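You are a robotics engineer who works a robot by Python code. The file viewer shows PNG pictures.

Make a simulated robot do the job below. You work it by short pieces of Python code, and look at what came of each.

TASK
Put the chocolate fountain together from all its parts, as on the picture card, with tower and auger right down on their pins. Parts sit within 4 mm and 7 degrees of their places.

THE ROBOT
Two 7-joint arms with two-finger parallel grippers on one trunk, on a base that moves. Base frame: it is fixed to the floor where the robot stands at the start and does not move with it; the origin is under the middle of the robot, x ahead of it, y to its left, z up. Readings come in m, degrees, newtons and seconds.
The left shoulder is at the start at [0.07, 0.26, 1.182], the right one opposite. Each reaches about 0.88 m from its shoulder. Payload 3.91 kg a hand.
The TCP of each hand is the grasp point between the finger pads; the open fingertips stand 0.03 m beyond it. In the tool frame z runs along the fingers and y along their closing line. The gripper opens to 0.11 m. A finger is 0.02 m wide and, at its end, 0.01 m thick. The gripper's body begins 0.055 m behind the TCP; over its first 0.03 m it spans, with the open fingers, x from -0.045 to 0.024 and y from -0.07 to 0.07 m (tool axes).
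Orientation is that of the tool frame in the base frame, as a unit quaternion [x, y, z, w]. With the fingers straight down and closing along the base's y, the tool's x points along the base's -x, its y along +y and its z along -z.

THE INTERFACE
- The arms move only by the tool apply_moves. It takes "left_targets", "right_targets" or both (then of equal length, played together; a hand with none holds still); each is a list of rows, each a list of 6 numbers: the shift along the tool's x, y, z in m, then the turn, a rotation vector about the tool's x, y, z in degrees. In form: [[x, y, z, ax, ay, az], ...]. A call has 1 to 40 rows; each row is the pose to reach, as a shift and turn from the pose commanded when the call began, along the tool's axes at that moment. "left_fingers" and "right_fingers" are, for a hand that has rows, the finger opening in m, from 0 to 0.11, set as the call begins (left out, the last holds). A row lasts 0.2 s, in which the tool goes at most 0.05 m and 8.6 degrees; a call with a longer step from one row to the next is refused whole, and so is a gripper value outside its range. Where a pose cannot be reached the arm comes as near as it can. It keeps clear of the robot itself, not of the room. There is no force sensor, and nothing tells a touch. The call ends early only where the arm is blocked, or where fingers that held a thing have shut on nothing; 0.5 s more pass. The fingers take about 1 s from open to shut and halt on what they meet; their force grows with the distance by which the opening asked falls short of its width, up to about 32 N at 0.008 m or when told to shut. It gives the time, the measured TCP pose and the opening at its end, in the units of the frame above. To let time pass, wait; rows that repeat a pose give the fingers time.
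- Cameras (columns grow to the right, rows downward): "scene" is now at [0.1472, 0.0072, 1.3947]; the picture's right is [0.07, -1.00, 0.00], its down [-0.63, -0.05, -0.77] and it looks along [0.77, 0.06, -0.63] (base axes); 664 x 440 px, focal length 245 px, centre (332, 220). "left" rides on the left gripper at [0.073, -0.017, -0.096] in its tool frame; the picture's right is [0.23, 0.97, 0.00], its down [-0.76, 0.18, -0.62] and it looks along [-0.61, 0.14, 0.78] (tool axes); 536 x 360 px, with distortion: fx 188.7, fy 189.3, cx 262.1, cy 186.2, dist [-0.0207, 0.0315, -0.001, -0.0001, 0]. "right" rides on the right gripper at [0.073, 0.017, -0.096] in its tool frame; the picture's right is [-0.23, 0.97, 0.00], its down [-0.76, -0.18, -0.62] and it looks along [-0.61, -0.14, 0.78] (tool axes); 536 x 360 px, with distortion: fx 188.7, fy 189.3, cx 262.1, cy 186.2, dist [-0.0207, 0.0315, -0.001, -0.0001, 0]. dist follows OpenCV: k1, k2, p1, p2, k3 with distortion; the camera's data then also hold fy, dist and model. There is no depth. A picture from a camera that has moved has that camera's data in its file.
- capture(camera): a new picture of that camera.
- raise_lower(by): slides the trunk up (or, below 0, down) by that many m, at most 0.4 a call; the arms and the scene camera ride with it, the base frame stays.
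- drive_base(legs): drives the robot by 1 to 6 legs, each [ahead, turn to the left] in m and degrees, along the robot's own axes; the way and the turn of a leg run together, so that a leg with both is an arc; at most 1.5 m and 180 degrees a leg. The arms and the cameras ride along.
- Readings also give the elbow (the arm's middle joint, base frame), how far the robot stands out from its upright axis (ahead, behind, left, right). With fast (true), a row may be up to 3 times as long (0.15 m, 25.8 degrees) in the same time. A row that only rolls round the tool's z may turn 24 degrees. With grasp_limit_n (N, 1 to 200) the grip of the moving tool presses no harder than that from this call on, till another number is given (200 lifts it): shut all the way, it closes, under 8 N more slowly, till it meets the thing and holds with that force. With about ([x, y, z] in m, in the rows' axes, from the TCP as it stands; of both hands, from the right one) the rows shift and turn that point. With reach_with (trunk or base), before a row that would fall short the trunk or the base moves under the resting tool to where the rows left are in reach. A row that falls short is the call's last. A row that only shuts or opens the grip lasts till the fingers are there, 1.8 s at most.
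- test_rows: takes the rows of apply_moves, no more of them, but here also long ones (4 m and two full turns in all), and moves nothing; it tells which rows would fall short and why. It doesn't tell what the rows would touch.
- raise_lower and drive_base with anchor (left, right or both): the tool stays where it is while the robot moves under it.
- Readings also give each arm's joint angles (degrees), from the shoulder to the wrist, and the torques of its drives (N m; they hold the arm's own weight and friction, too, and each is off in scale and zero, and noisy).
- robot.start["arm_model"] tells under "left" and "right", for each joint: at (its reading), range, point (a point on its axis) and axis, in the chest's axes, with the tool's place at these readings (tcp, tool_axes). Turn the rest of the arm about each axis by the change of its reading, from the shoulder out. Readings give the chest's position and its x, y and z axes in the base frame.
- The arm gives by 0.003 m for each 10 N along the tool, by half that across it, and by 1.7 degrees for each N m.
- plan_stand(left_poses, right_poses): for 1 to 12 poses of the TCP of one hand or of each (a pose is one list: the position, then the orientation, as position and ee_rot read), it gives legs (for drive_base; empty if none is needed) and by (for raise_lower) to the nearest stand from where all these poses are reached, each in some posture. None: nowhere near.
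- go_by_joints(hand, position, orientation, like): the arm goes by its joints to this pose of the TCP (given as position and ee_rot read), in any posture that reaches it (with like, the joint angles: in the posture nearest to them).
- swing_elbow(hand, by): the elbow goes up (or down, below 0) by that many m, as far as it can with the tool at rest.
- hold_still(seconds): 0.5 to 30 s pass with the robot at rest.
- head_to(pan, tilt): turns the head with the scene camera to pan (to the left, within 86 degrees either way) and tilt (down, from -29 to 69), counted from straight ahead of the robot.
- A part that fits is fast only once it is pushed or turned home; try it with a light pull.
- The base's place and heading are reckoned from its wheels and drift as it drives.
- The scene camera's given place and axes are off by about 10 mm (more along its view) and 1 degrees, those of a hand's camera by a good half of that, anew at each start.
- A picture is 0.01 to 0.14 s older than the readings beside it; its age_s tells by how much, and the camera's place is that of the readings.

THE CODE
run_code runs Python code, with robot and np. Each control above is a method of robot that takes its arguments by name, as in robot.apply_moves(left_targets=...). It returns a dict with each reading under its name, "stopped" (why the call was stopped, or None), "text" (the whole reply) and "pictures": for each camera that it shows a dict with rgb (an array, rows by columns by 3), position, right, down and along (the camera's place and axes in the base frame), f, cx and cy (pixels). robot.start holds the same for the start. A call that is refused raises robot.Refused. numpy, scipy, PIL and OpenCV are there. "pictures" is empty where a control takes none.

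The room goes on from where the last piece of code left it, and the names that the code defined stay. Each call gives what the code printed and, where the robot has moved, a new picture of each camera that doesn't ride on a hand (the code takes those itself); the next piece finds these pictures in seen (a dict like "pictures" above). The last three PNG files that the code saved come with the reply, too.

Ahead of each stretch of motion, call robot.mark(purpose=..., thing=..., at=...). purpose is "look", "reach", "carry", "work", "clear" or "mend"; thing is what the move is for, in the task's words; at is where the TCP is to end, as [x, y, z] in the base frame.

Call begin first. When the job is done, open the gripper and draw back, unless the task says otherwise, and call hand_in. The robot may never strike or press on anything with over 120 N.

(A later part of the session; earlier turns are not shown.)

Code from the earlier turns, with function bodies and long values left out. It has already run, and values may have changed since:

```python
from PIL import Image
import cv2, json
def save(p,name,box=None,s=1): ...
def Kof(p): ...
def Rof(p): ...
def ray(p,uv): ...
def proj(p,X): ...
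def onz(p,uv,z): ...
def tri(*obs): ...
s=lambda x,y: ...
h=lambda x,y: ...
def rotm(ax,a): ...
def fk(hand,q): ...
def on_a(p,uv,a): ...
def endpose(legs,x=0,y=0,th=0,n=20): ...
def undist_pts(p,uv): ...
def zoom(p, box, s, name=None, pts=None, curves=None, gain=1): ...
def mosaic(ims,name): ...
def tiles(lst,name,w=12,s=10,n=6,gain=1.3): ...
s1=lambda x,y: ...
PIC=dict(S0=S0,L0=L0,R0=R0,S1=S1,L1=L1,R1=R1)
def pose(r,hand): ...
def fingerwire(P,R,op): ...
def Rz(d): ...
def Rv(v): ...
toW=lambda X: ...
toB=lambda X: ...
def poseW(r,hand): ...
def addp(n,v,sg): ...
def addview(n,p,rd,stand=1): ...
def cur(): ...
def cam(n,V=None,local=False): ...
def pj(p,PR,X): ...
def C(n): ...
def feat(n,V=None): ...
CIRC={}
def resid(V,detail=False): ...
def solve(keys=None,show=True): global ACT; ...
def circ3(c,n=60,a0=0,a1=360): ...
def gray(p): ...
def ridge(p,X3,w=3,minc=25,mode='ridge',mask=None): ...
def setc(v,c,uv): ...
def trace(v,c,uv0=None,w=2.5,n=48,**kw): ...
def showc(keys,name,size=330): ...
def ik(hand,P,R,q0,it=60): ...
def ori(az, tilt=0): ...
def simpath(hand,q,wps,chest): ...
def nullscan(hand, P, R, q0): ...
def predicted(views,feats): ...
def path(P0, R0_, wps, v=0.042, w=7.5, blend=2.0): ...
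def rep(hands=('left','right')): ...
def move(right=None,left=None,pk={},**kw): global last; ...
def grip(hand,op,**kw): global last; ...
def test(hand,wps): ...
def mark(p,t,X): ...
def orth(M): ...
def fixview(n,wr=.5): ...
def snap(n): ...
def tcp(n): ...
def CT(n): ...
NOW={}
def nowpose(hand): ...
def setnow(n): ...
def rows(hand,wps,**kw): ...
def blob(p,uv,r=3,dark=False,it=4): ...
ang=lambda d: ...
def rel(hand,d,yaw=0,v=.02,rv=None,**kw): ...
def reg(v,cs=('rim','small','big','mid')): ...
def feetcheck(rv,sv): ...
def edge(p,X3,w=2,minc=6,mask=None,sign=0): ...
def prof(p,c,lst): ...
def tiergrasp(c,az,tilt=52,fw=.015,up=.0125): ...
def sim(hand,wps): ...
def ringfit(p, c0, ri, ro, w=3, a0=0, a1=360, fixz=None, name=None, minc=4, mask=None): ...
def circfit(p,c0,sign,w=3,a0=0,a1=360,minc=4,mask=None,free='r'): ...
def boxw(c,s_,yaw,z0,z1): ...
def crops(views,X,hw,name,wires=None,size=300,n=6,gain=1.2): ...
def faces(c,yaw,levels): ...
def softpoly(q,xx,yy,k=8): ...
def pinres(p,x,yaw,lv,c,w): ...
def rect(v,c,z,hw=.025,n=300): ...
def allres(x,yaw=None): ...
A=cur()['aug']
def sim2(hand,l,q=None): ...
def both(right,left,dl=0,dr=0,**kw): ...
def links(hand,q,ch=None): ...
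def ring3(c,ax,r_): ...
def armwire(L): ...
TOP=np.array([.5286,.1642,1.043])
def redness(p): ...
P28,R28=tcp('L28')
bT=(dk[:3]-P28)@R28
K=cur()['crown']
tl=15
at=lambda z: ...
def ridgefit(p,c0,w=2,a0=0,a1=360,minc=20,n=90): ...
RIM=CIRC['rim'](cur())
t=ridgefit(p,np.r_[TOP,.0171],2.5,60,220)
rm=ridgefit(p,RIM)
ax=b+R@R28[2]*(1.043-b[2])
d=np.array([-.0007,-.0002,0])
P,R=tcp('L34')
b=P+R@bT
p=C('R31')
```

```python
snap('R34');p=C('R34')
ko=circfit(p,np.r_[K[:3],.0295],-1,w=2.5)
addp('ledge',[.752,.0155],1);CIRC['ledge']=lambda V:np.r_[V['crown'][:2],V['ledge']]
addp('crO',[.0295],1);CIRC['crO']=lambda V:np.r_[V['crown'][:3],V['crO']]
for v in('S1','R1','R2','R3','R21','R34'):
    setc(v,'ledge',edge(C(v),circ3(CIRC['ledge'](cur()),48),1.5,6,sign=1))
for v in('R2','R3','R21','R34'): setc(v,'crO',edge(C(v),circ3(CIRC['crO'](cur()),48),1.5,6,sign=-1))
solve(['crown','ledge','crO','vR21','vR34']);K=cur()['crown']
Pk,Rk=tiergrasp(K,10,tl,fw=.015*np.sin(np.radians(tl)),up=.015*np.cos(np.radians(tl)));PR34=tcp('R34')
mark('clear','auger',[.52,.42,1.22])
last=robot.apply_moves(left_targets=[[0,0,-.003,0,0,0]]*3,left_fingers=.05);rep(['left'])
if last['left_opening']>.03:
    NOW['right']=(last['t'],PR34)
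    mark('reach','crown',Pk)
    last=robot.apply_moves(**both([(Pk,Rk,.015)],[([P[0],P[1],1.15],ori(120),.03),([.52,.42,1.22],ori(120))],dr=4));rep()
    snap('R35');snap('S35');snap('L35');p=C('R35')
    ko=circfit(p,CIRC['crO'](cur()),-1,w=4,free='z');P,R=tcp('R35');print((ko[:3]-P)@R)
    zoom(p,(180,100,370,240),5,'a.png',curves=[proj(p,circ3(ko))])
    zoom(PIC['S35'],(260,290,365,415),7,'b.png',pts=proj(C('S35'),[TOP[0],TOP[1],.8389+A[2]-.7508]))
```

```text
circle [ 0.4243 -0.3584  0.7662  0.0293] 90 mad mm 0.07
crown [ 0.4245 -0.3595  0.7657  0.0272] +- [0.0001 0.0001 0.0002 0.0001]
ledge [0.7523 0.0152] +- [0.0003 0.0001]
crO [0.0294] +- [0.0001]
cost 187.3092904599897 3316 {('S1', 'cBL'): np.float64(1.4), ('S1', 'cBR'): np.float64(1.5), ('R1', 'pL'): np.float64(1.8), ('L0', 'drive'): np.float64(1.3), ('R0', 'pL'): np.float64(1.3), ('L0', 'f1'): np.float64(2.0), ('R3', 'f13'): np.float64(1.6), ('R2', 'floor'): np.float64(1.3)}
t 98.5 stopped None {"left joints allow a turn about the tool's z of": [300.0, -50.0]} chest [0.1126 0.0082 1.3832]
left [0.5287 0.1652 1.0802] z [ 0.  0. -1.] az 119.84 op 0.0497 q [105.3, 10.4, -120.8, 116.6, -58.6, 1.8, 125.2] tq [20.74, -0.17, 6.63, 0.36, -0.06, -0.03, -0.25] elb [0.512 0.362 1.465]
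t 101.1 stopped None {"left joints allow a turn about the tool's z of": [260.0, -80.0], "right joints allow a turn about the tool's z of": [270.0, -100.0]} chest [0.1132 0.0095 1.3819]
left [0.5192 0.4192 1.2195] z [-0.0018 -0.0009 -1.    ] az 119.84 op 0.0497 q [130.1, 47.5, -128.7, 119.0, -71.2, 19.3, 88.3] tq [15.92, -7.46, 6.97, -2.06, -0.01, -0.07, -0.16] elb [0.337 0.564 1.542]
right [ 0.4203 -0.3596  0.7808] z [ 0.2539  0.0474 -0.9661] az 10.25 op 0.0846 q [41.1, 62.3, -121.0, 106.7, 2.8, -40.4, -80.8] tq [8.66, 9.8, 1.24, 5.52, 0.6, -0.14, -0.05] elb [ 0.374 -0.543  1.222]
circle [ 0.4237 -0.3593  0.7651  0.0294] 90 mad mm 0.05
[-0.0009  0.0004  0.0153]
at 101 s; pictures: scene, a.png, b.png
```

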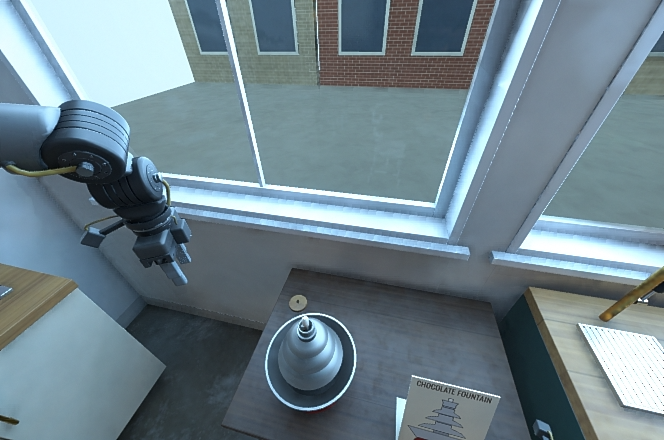

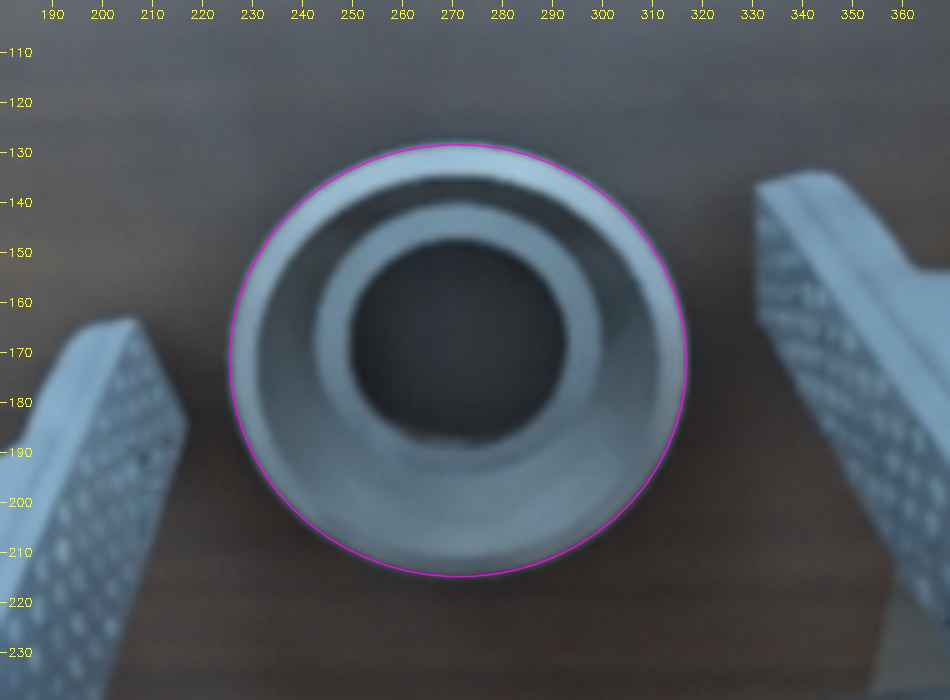

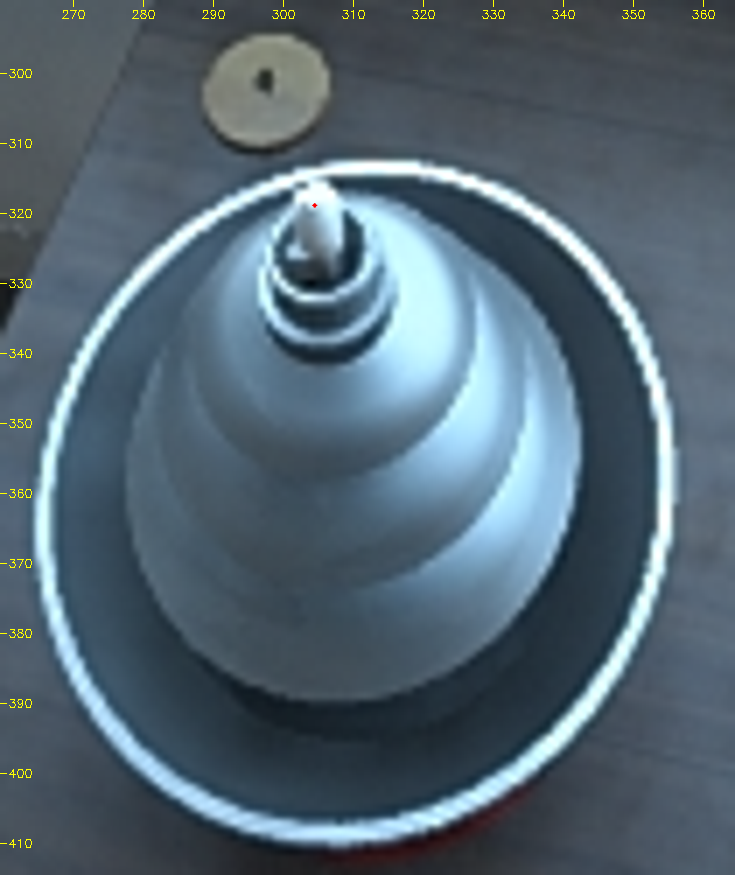

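```python
grip('right',0,grasp_limit_n=16)
snap('R36');p=C('R36');P,R=tcp('R36')
ko=circfit(p,CIRC['crO'](cur()),-1,w=4,free='z');kl=circfit(p,np.r_[ko[:2],ko[2]-.0134,.0152],1,w=2.5)
cT=(ko[:3]-P)@R;lT=(kl[:3]-P)@R;upT=R[2].copy();print(cT,lT,kl[:2]-ko[:2])
setnow('R36');Rp=Rz(35)@R;TOP=np.array([.5288,.1641,1.043]);at=lambda z:np.array([TOP[0],TOP[1],z])-Rp@cT
wp=[(P+[0,0,.055],R,.025),([.47,-.38,.925],R),([.555,-.37,1.06],R),([.58,-.14,1.135],Rz(15)@R),(at(1.128),Rp),(at(1.11),Rp,.012),(at(1.078),Rp,.016)]
tx=robot.test_rows(right_targets=rows('right',wp))['text'];print(tx)
if tx.startswith('every') and .05<last['right_opening']<.062:
    mark('carry','crown',at(1.058));move(right=wp)
    snap('R37');snap('S37');p=C('R37');P,R=tcp('R37');print(P+R@cT,R@upT)
    mosaic([zoom(PIC['R36'],(210,110,335,230),6),zoom(p,(210,110,335,230),6,curves=[proj(p,circ3(np.r_[TOP,.016]))])],'a.png')
```

```text
t 102.9 stopped None {"right joints allow a turn about the tool's z of": [270.0, -100.0]} chest [0.1131 0.0094 1.3819]
right [ 0.4207 -0.3592  0.7804] z [ 0.2564  0.0441 -0.9656] az 10.38 op 0.0568 q [41.1, 62.1, -121.0, 106.7, 2.5, -41.0, -80.6] tq [9.51, 10.09, 1.24, 5.18, 0.5, -0.01, 0.01] elb [ 0.377 -0.543  1.222]
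circle [ 0.4237 -0.3584  0.7646  0.0294] 80 mad mm 0.06
circle [ 0.4237 -0.3584  0.7512  0.0156] 90 mad mm 0.06
[-0.0013 -0.0002  0.015 ] [-0.0048 -0.0003  0.0279] [0. 0.]
every row is in reach
28 rows
t 109.0 stopped None {"right joints allow a turn about the tool's z of": [190.0, -160.0]} chest [0.1135 0.0092 1.3824]
right [0.5274 0.1604 1.0958] z [ 0.1846  0.1816 -0.9659] az 45.09 op 0.0568 q [98.1, -11.0, -105.5, 100.7, -67.7, -9.8, -16.7] tq [20.46, 1.18, 6.23, 0.69, 0.25, -0.22, -0.02] elb [ 0.563 -0.091  1.428]
[0.5296 0.1621 1.0804] [ 0.0001 -0.      1.    ]
at 109 s; pictures: scene, a.png
```

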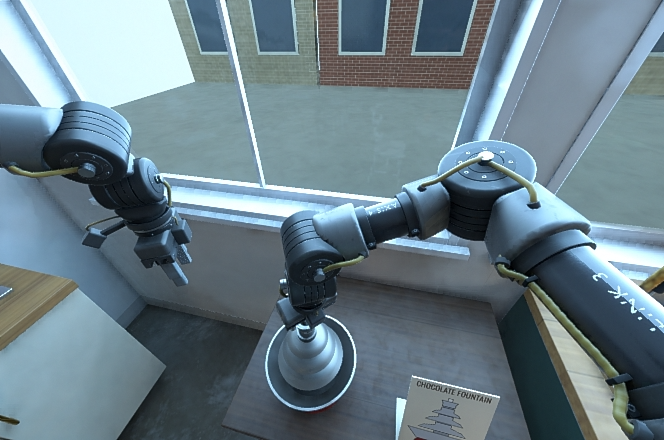

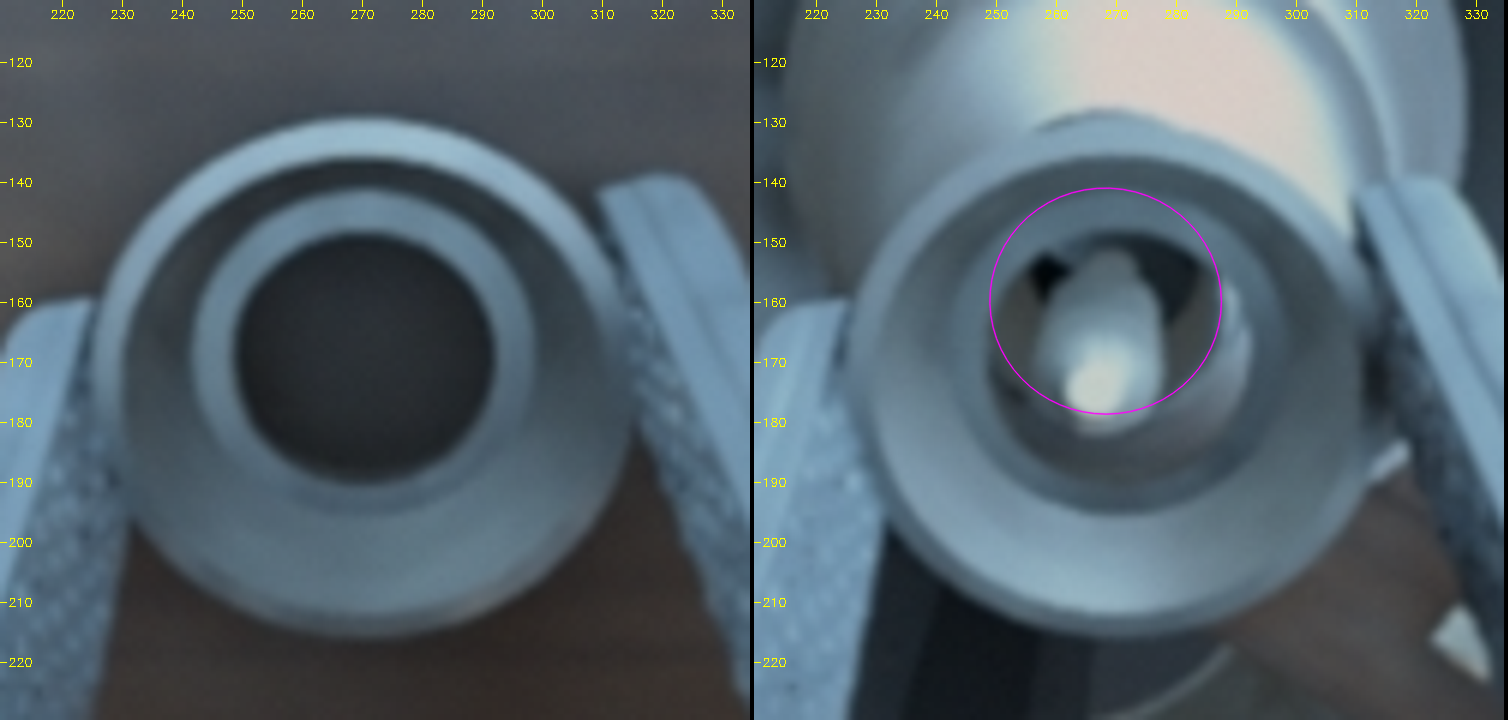

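```python
c=P+R@cT
kl=circfit(p,np.r_[P+R@lT,.0156],1,w=1.5);print(kl[:3]-(P+R@lT))
rm=ridgefit(p,RIM,a0=-60,a1=130)
e1=circfit(p,[TOP[0],TOP[1],.9875,.05],0,w=3,a0=-60,a1=130,minc=2)
e2=circfit(p,[TOP[0],TOP[1],.946,.068],0,w=3,a0=-60,a1=130,minc=2)
e3=circfit(p,[TOP[0],TOP[1],.895,.086],0,w=3,a0=-60,a1=130,minc=2)
for e in(rm,e1,e2,e3):print(e[:2]-kl[:2])
zoom(p,(170,50,370,230),5,'a.png',curves=[proj(p,circ3(e)) for e in(rm,e1,e2,e3)],gain=1.3)
mosaic([zoom(p,(243,140,298,195),12,gain=2),zoom(p,(243,140,298,195),12,gain=2,curves=[proj(p,circ3(np.r_[TOP,.016])),proj(p,circ3(np.r_[TOP,.018]))])],'b.png')
```

```text
circle [0.5296 0.1621 1.067  0.0157] 61 mad mm 0.08
[ 0.     -0.0001  0.    ]
ridge [0.528  0.1639 0.8812 0.1222] 88 mad 0.08
circle [0.5276 0.1645 0.9875 0.0508] 75 mad mm 0.09
circle [0.5304 0.1651 0.946  0.0683] 64 mad mm 0.27
circle [0.5279 0.1643 0.895  0.0879] 88 mad mm 0.12
[-0.0016  0.0019]
[-0.0021  0.0024]
[0.0008 0.003 ]
[-0.0017  0.0022]
at 109 s; pictures: a.png, b.png
```

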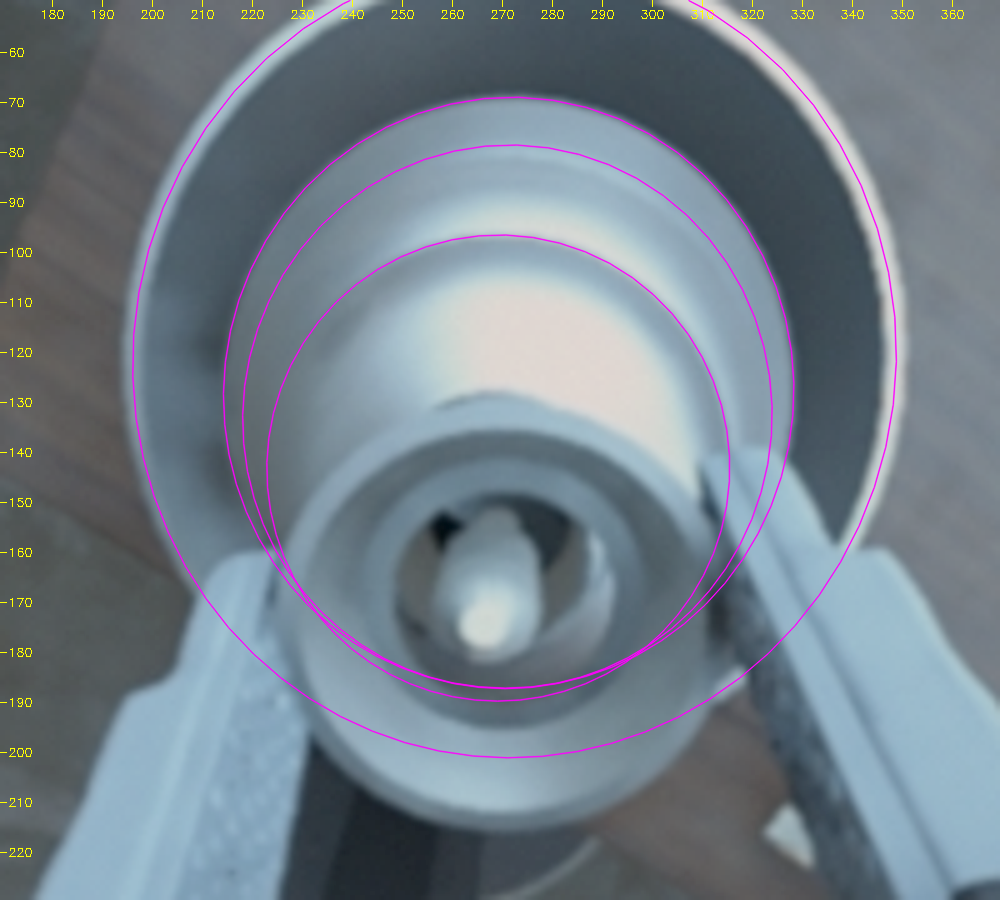

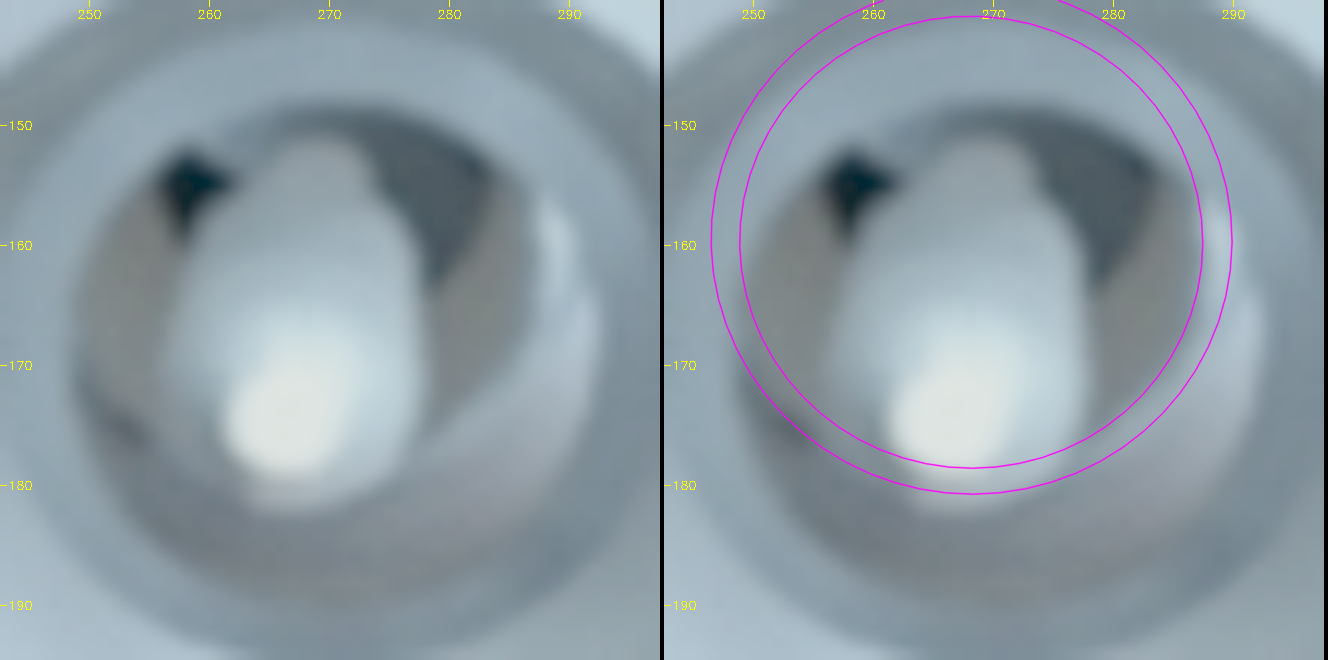

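```python
setnow('R37');d=np.array([-.0013,.0023,0])
move(right=[(P+d+[0,0,-.004],R,.004),(P+d+[0,0,1.0562-c[2]],R,.006)],pk=dict(blend=1))
snap('R38');snap('S38');p=C('R38');P,R=tcp('R38');print(P+R@cT,R@upT)
ko=circfit(p,np.r_[P+R@cT,.0294],0,w=2,free='z');rm=ridgefit(p,RIM,a0=-60,a1=130)
mosaic([zoom(PIC['R37'],(210,110,335,230),6),zoom(p,(210,110,335,230),6,curves=[proj(p,circ3(np.r_[P+R@lT,.0156]))])],'a.png')
```

```text
6 rows
t 110.6 stopped None {"right joints allow a turn about the tool's z of": [190.0, -160.0]} chest [0.1139 0.0095 1.3834]
right [0.5257 0.1619 1.0731] z [ 0.1887  0.183  -0.9648] az 45.17 op 0.0568 q [95.5, -11.8, -107.5, 99.2, -66.5, -12.1, -17.6] tq [19.38, 0.27, 4.87, 1.32, 0.11, 0.09, 0.03] elb [ 0.563 -0.09   1.409]
[0.5286 0.1638 1.0581] [-0.0031 -0.0013  1.    ]
circle [0.5284 0.1638 1.0581 0.0294] 77 mad mm 0.06
ridge [0.5291 0.1633 0.8812 0.1222] 88 mad 0.07
at 111 s; pictures: scene, a.png
```

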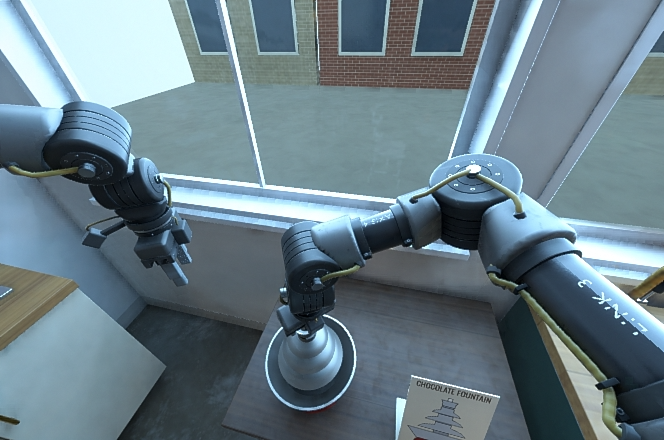

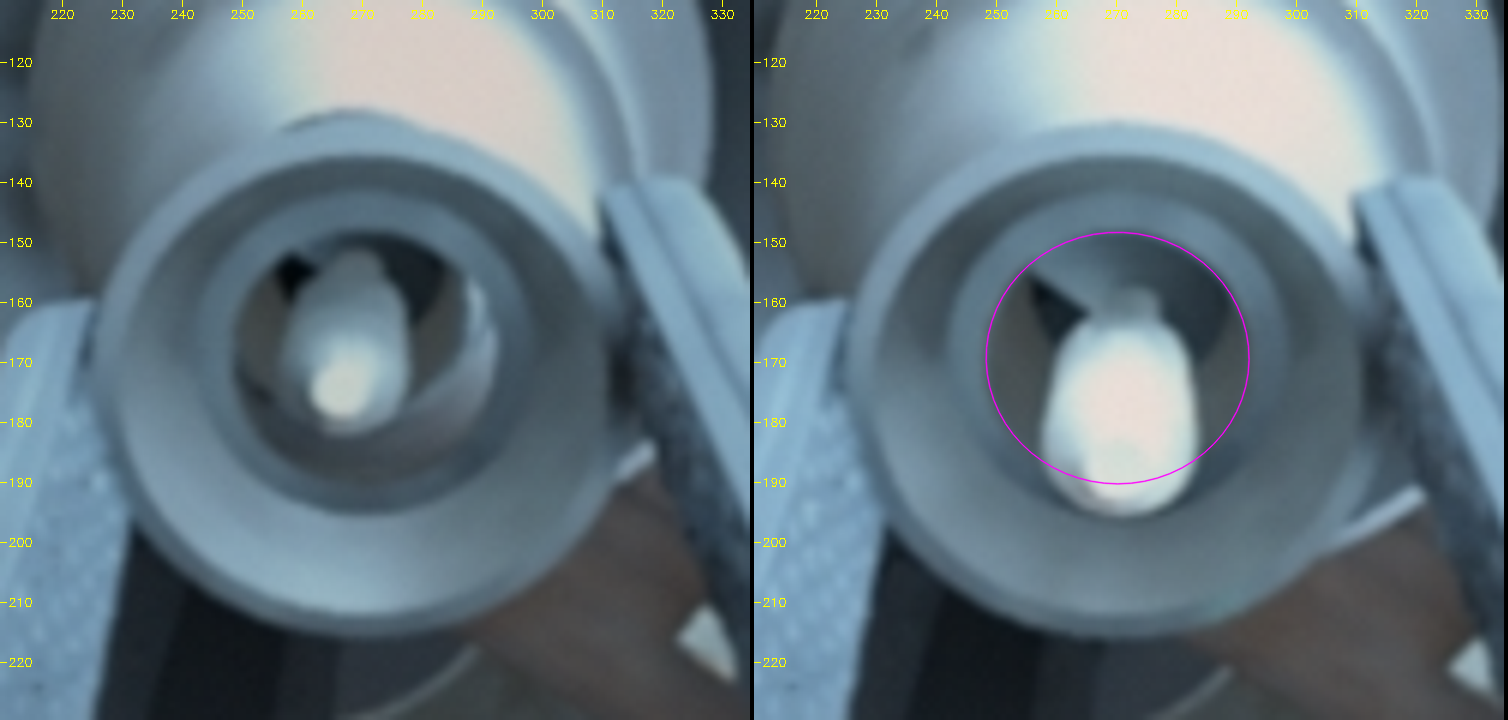

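```python
setnow('R38');mark('clear','crown',[.57,-.2,1.2])
grip('right',.09)
move(right=[(P+[0,0,.085],R,.03),([.57,-.2,1.2],R)])
for n in('S39','L39','R39'):snap(n)
save(PIC['L39'],'l.png',None,2);save(PIC['R39'],'r.png',None,2)
zoom(PIC['S39'],(255,285,370,420),7,'a.png');
```

```text
t 111.6 stopped None {"right joints allow a turn about the tool's z of": [190.0, -160.0]} chest [0.1146 0.0098 1.3834]
right [0.5265 0.163  1.0714] z [ 0.1865  0.1815 -0.9655] az 45.18 op 0.0898 q [95.3, -11.9, -107.7, 99.0, -66.4, -12.3, -17.8] tq [20.6, 1.39, 6.42, 1.31, 0.23, -0.37, -0.05] elb [ 0.562 -0.089  1.406]
14 rows
t 114.9 stopped None {"right joints allow a turn about the tool's z of": [210.0, -130.0]} chest [0.1144 0.0104 1.3814]
right [ 0.5696 -0.2012  1.1988] z [ 0.1868  0.1834 -0.9651] az 45.18 op 0.0898 q [115.7, 50.6, -107.3, 137.5, -70.1, 1.5, -40.9] tq [16.6, -4.05, 5.95, 0.33, 0.31, -0.24, 0.05] elb [ 0.49  -0.481  1.489]
at 115 s; pictures: scene, l.png, r.png, a.png
```

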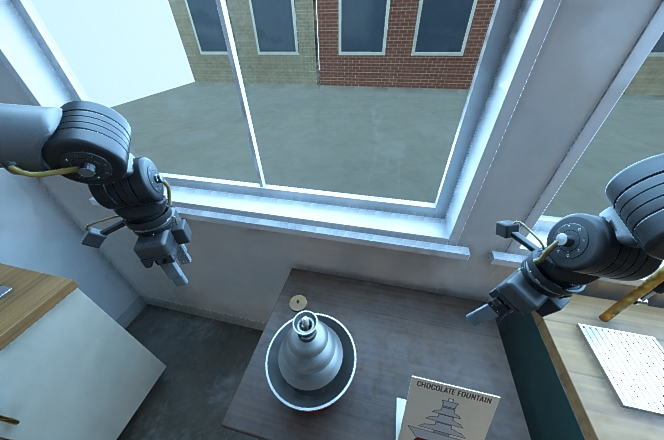

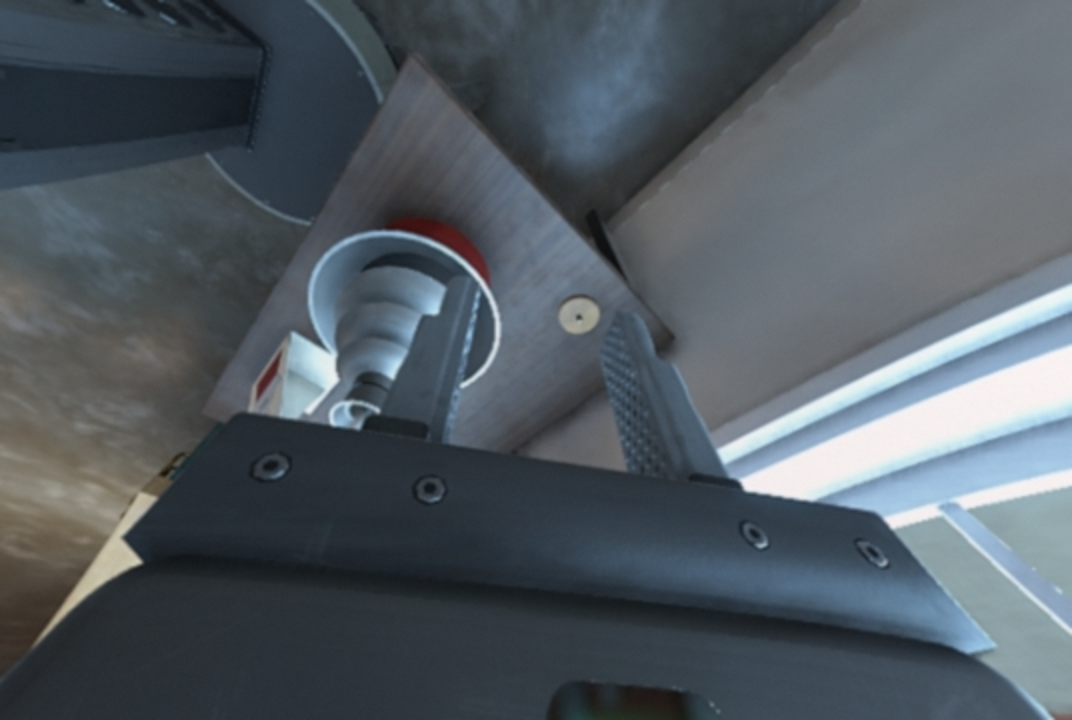

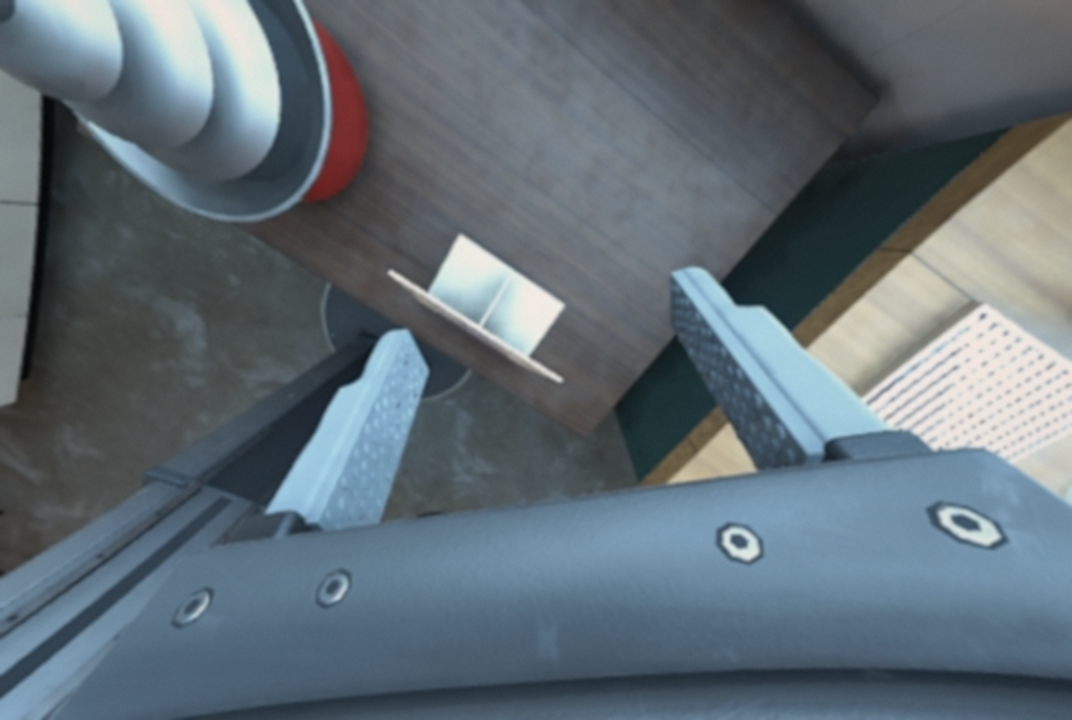

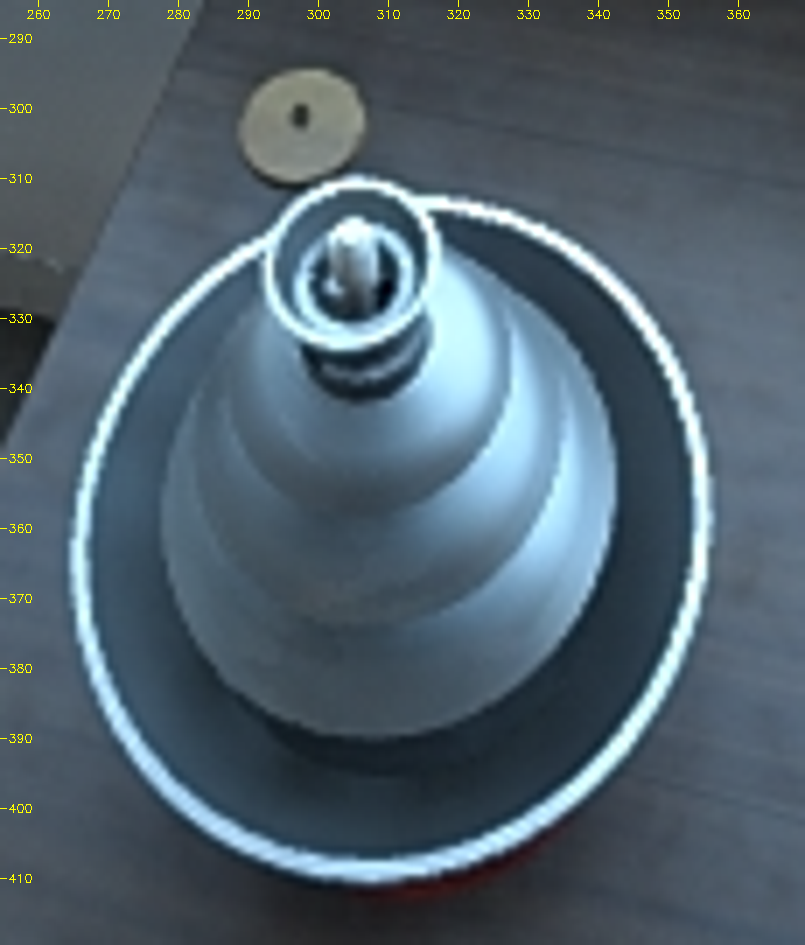

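```python
for v in('S39','L39','R39'): trace(v,'rim',w=2.5,n=90,minc=15)
solve(['vS39','vL39','vR39'],show=False)
exp=[(.8955,.088),(.9465,.069),(.988,.051),(1.0581,.0275)]
kn=[TOP[0],TOP[1],1.0735]
mosaic([zoom(C(v),b,s_,curves=[proj(C(v),circ3([TOP[0],TOP[1],z,r_])) for z,r_ in exp],pts=proj(C(v),kn)) for v,b,s_ in(('S39',(270,305,350,395),6),('L39',(150,125,230,220),6),('R39',(0,0,150,100),4))],'a.png')
# card drawing, straightened in its own plane
p=C('S2');o=feat('cBL');ex=feat('cBR')-o;ey=feat('cTL')-o;W_=np.linalg.norm(ex);H_=np.linalg.norm(ey);k=4000
xs,ys=np.meshgrid(np.arange(int(W_*k))/k,H_-np.arange(int(H_*k))/k)
X=o+xs[...,None]*ex/W_+ys[...,None]*ey/H_
uv=pj(p,(p['position'],Rof(p)),X.reshape(-1,3)).astype(np.float32).reshape(*xs.shape,2)
im=cv2.remap(p['rgb'].astype(np.uint8),uv[...,0],uv[...,1],cv2.INTER_CUBIC)
red=(im[...,0].astype(int)-im[...,1]>30);y0=np.where(red[:,200:300].mean(1)>.5)[0].max()+4
print(W_,H_,y0);Image.fromarray(im).save('card.png')
print('card now',onz(C('R39'),h(389,271),.975),onz(C('R39'),h(563,380),.975),'before',feat('cTL'),'stand',onz(C('L39'),h(579,315),.7508))
```

```text
cost 192.95811160488316 3501 {('S1', 'cBL'): np.float64(1.4), ('S1', 'cBR'): np.float64(1.5), ('R1', 'pL'): np.float64(1.8), ('L0', 'drive'): np.float64(1.3), ('R0', 'pL'): np.float64(1.3), ('L0', 'f1'): np.float64(2.0), ('R3', 'f13'): np.float64(1.6), ('R2', 'floor'): np.float64(1.3)}
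0.18194144602150614 0.2541948922326386 945
card now [ 0.497  -0.0874  0.975 ] [ 0.4951 -0.2686  0.975 ] before [ 0.4978 -0.0884  0.975 ] stand [0.7503 0.2907 0.7508]
at 115 s; pictures: a.png, card.png
```

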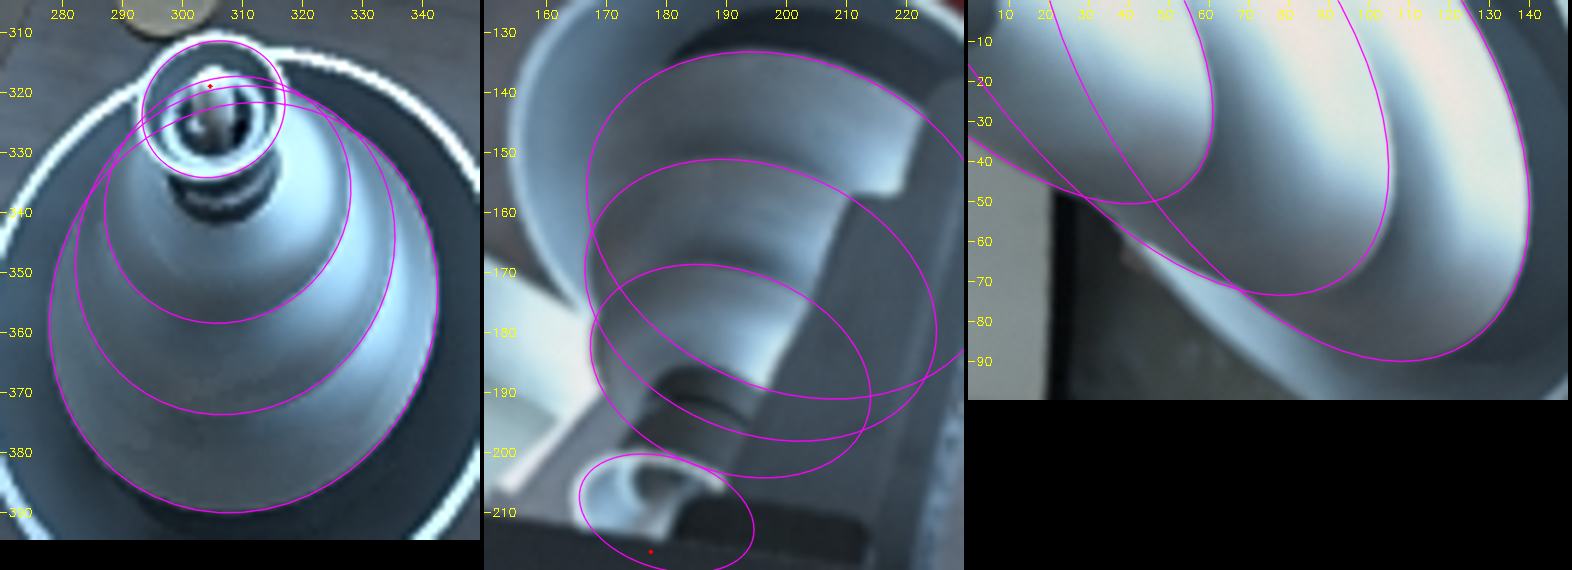

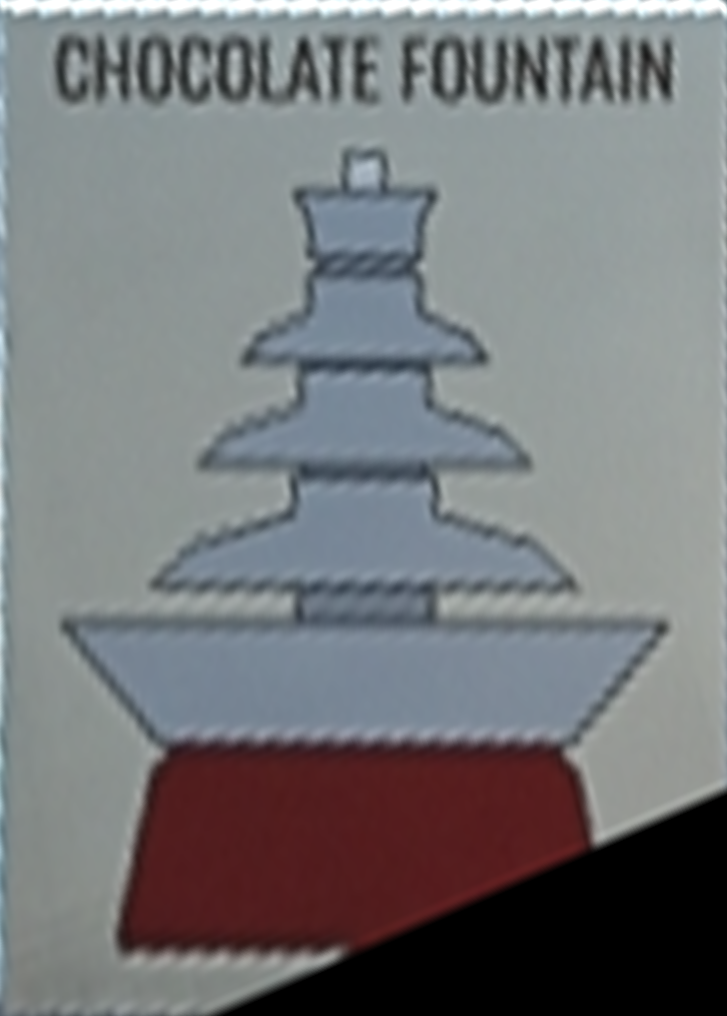

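Request:
hand_in()

```text
Handed in.
```

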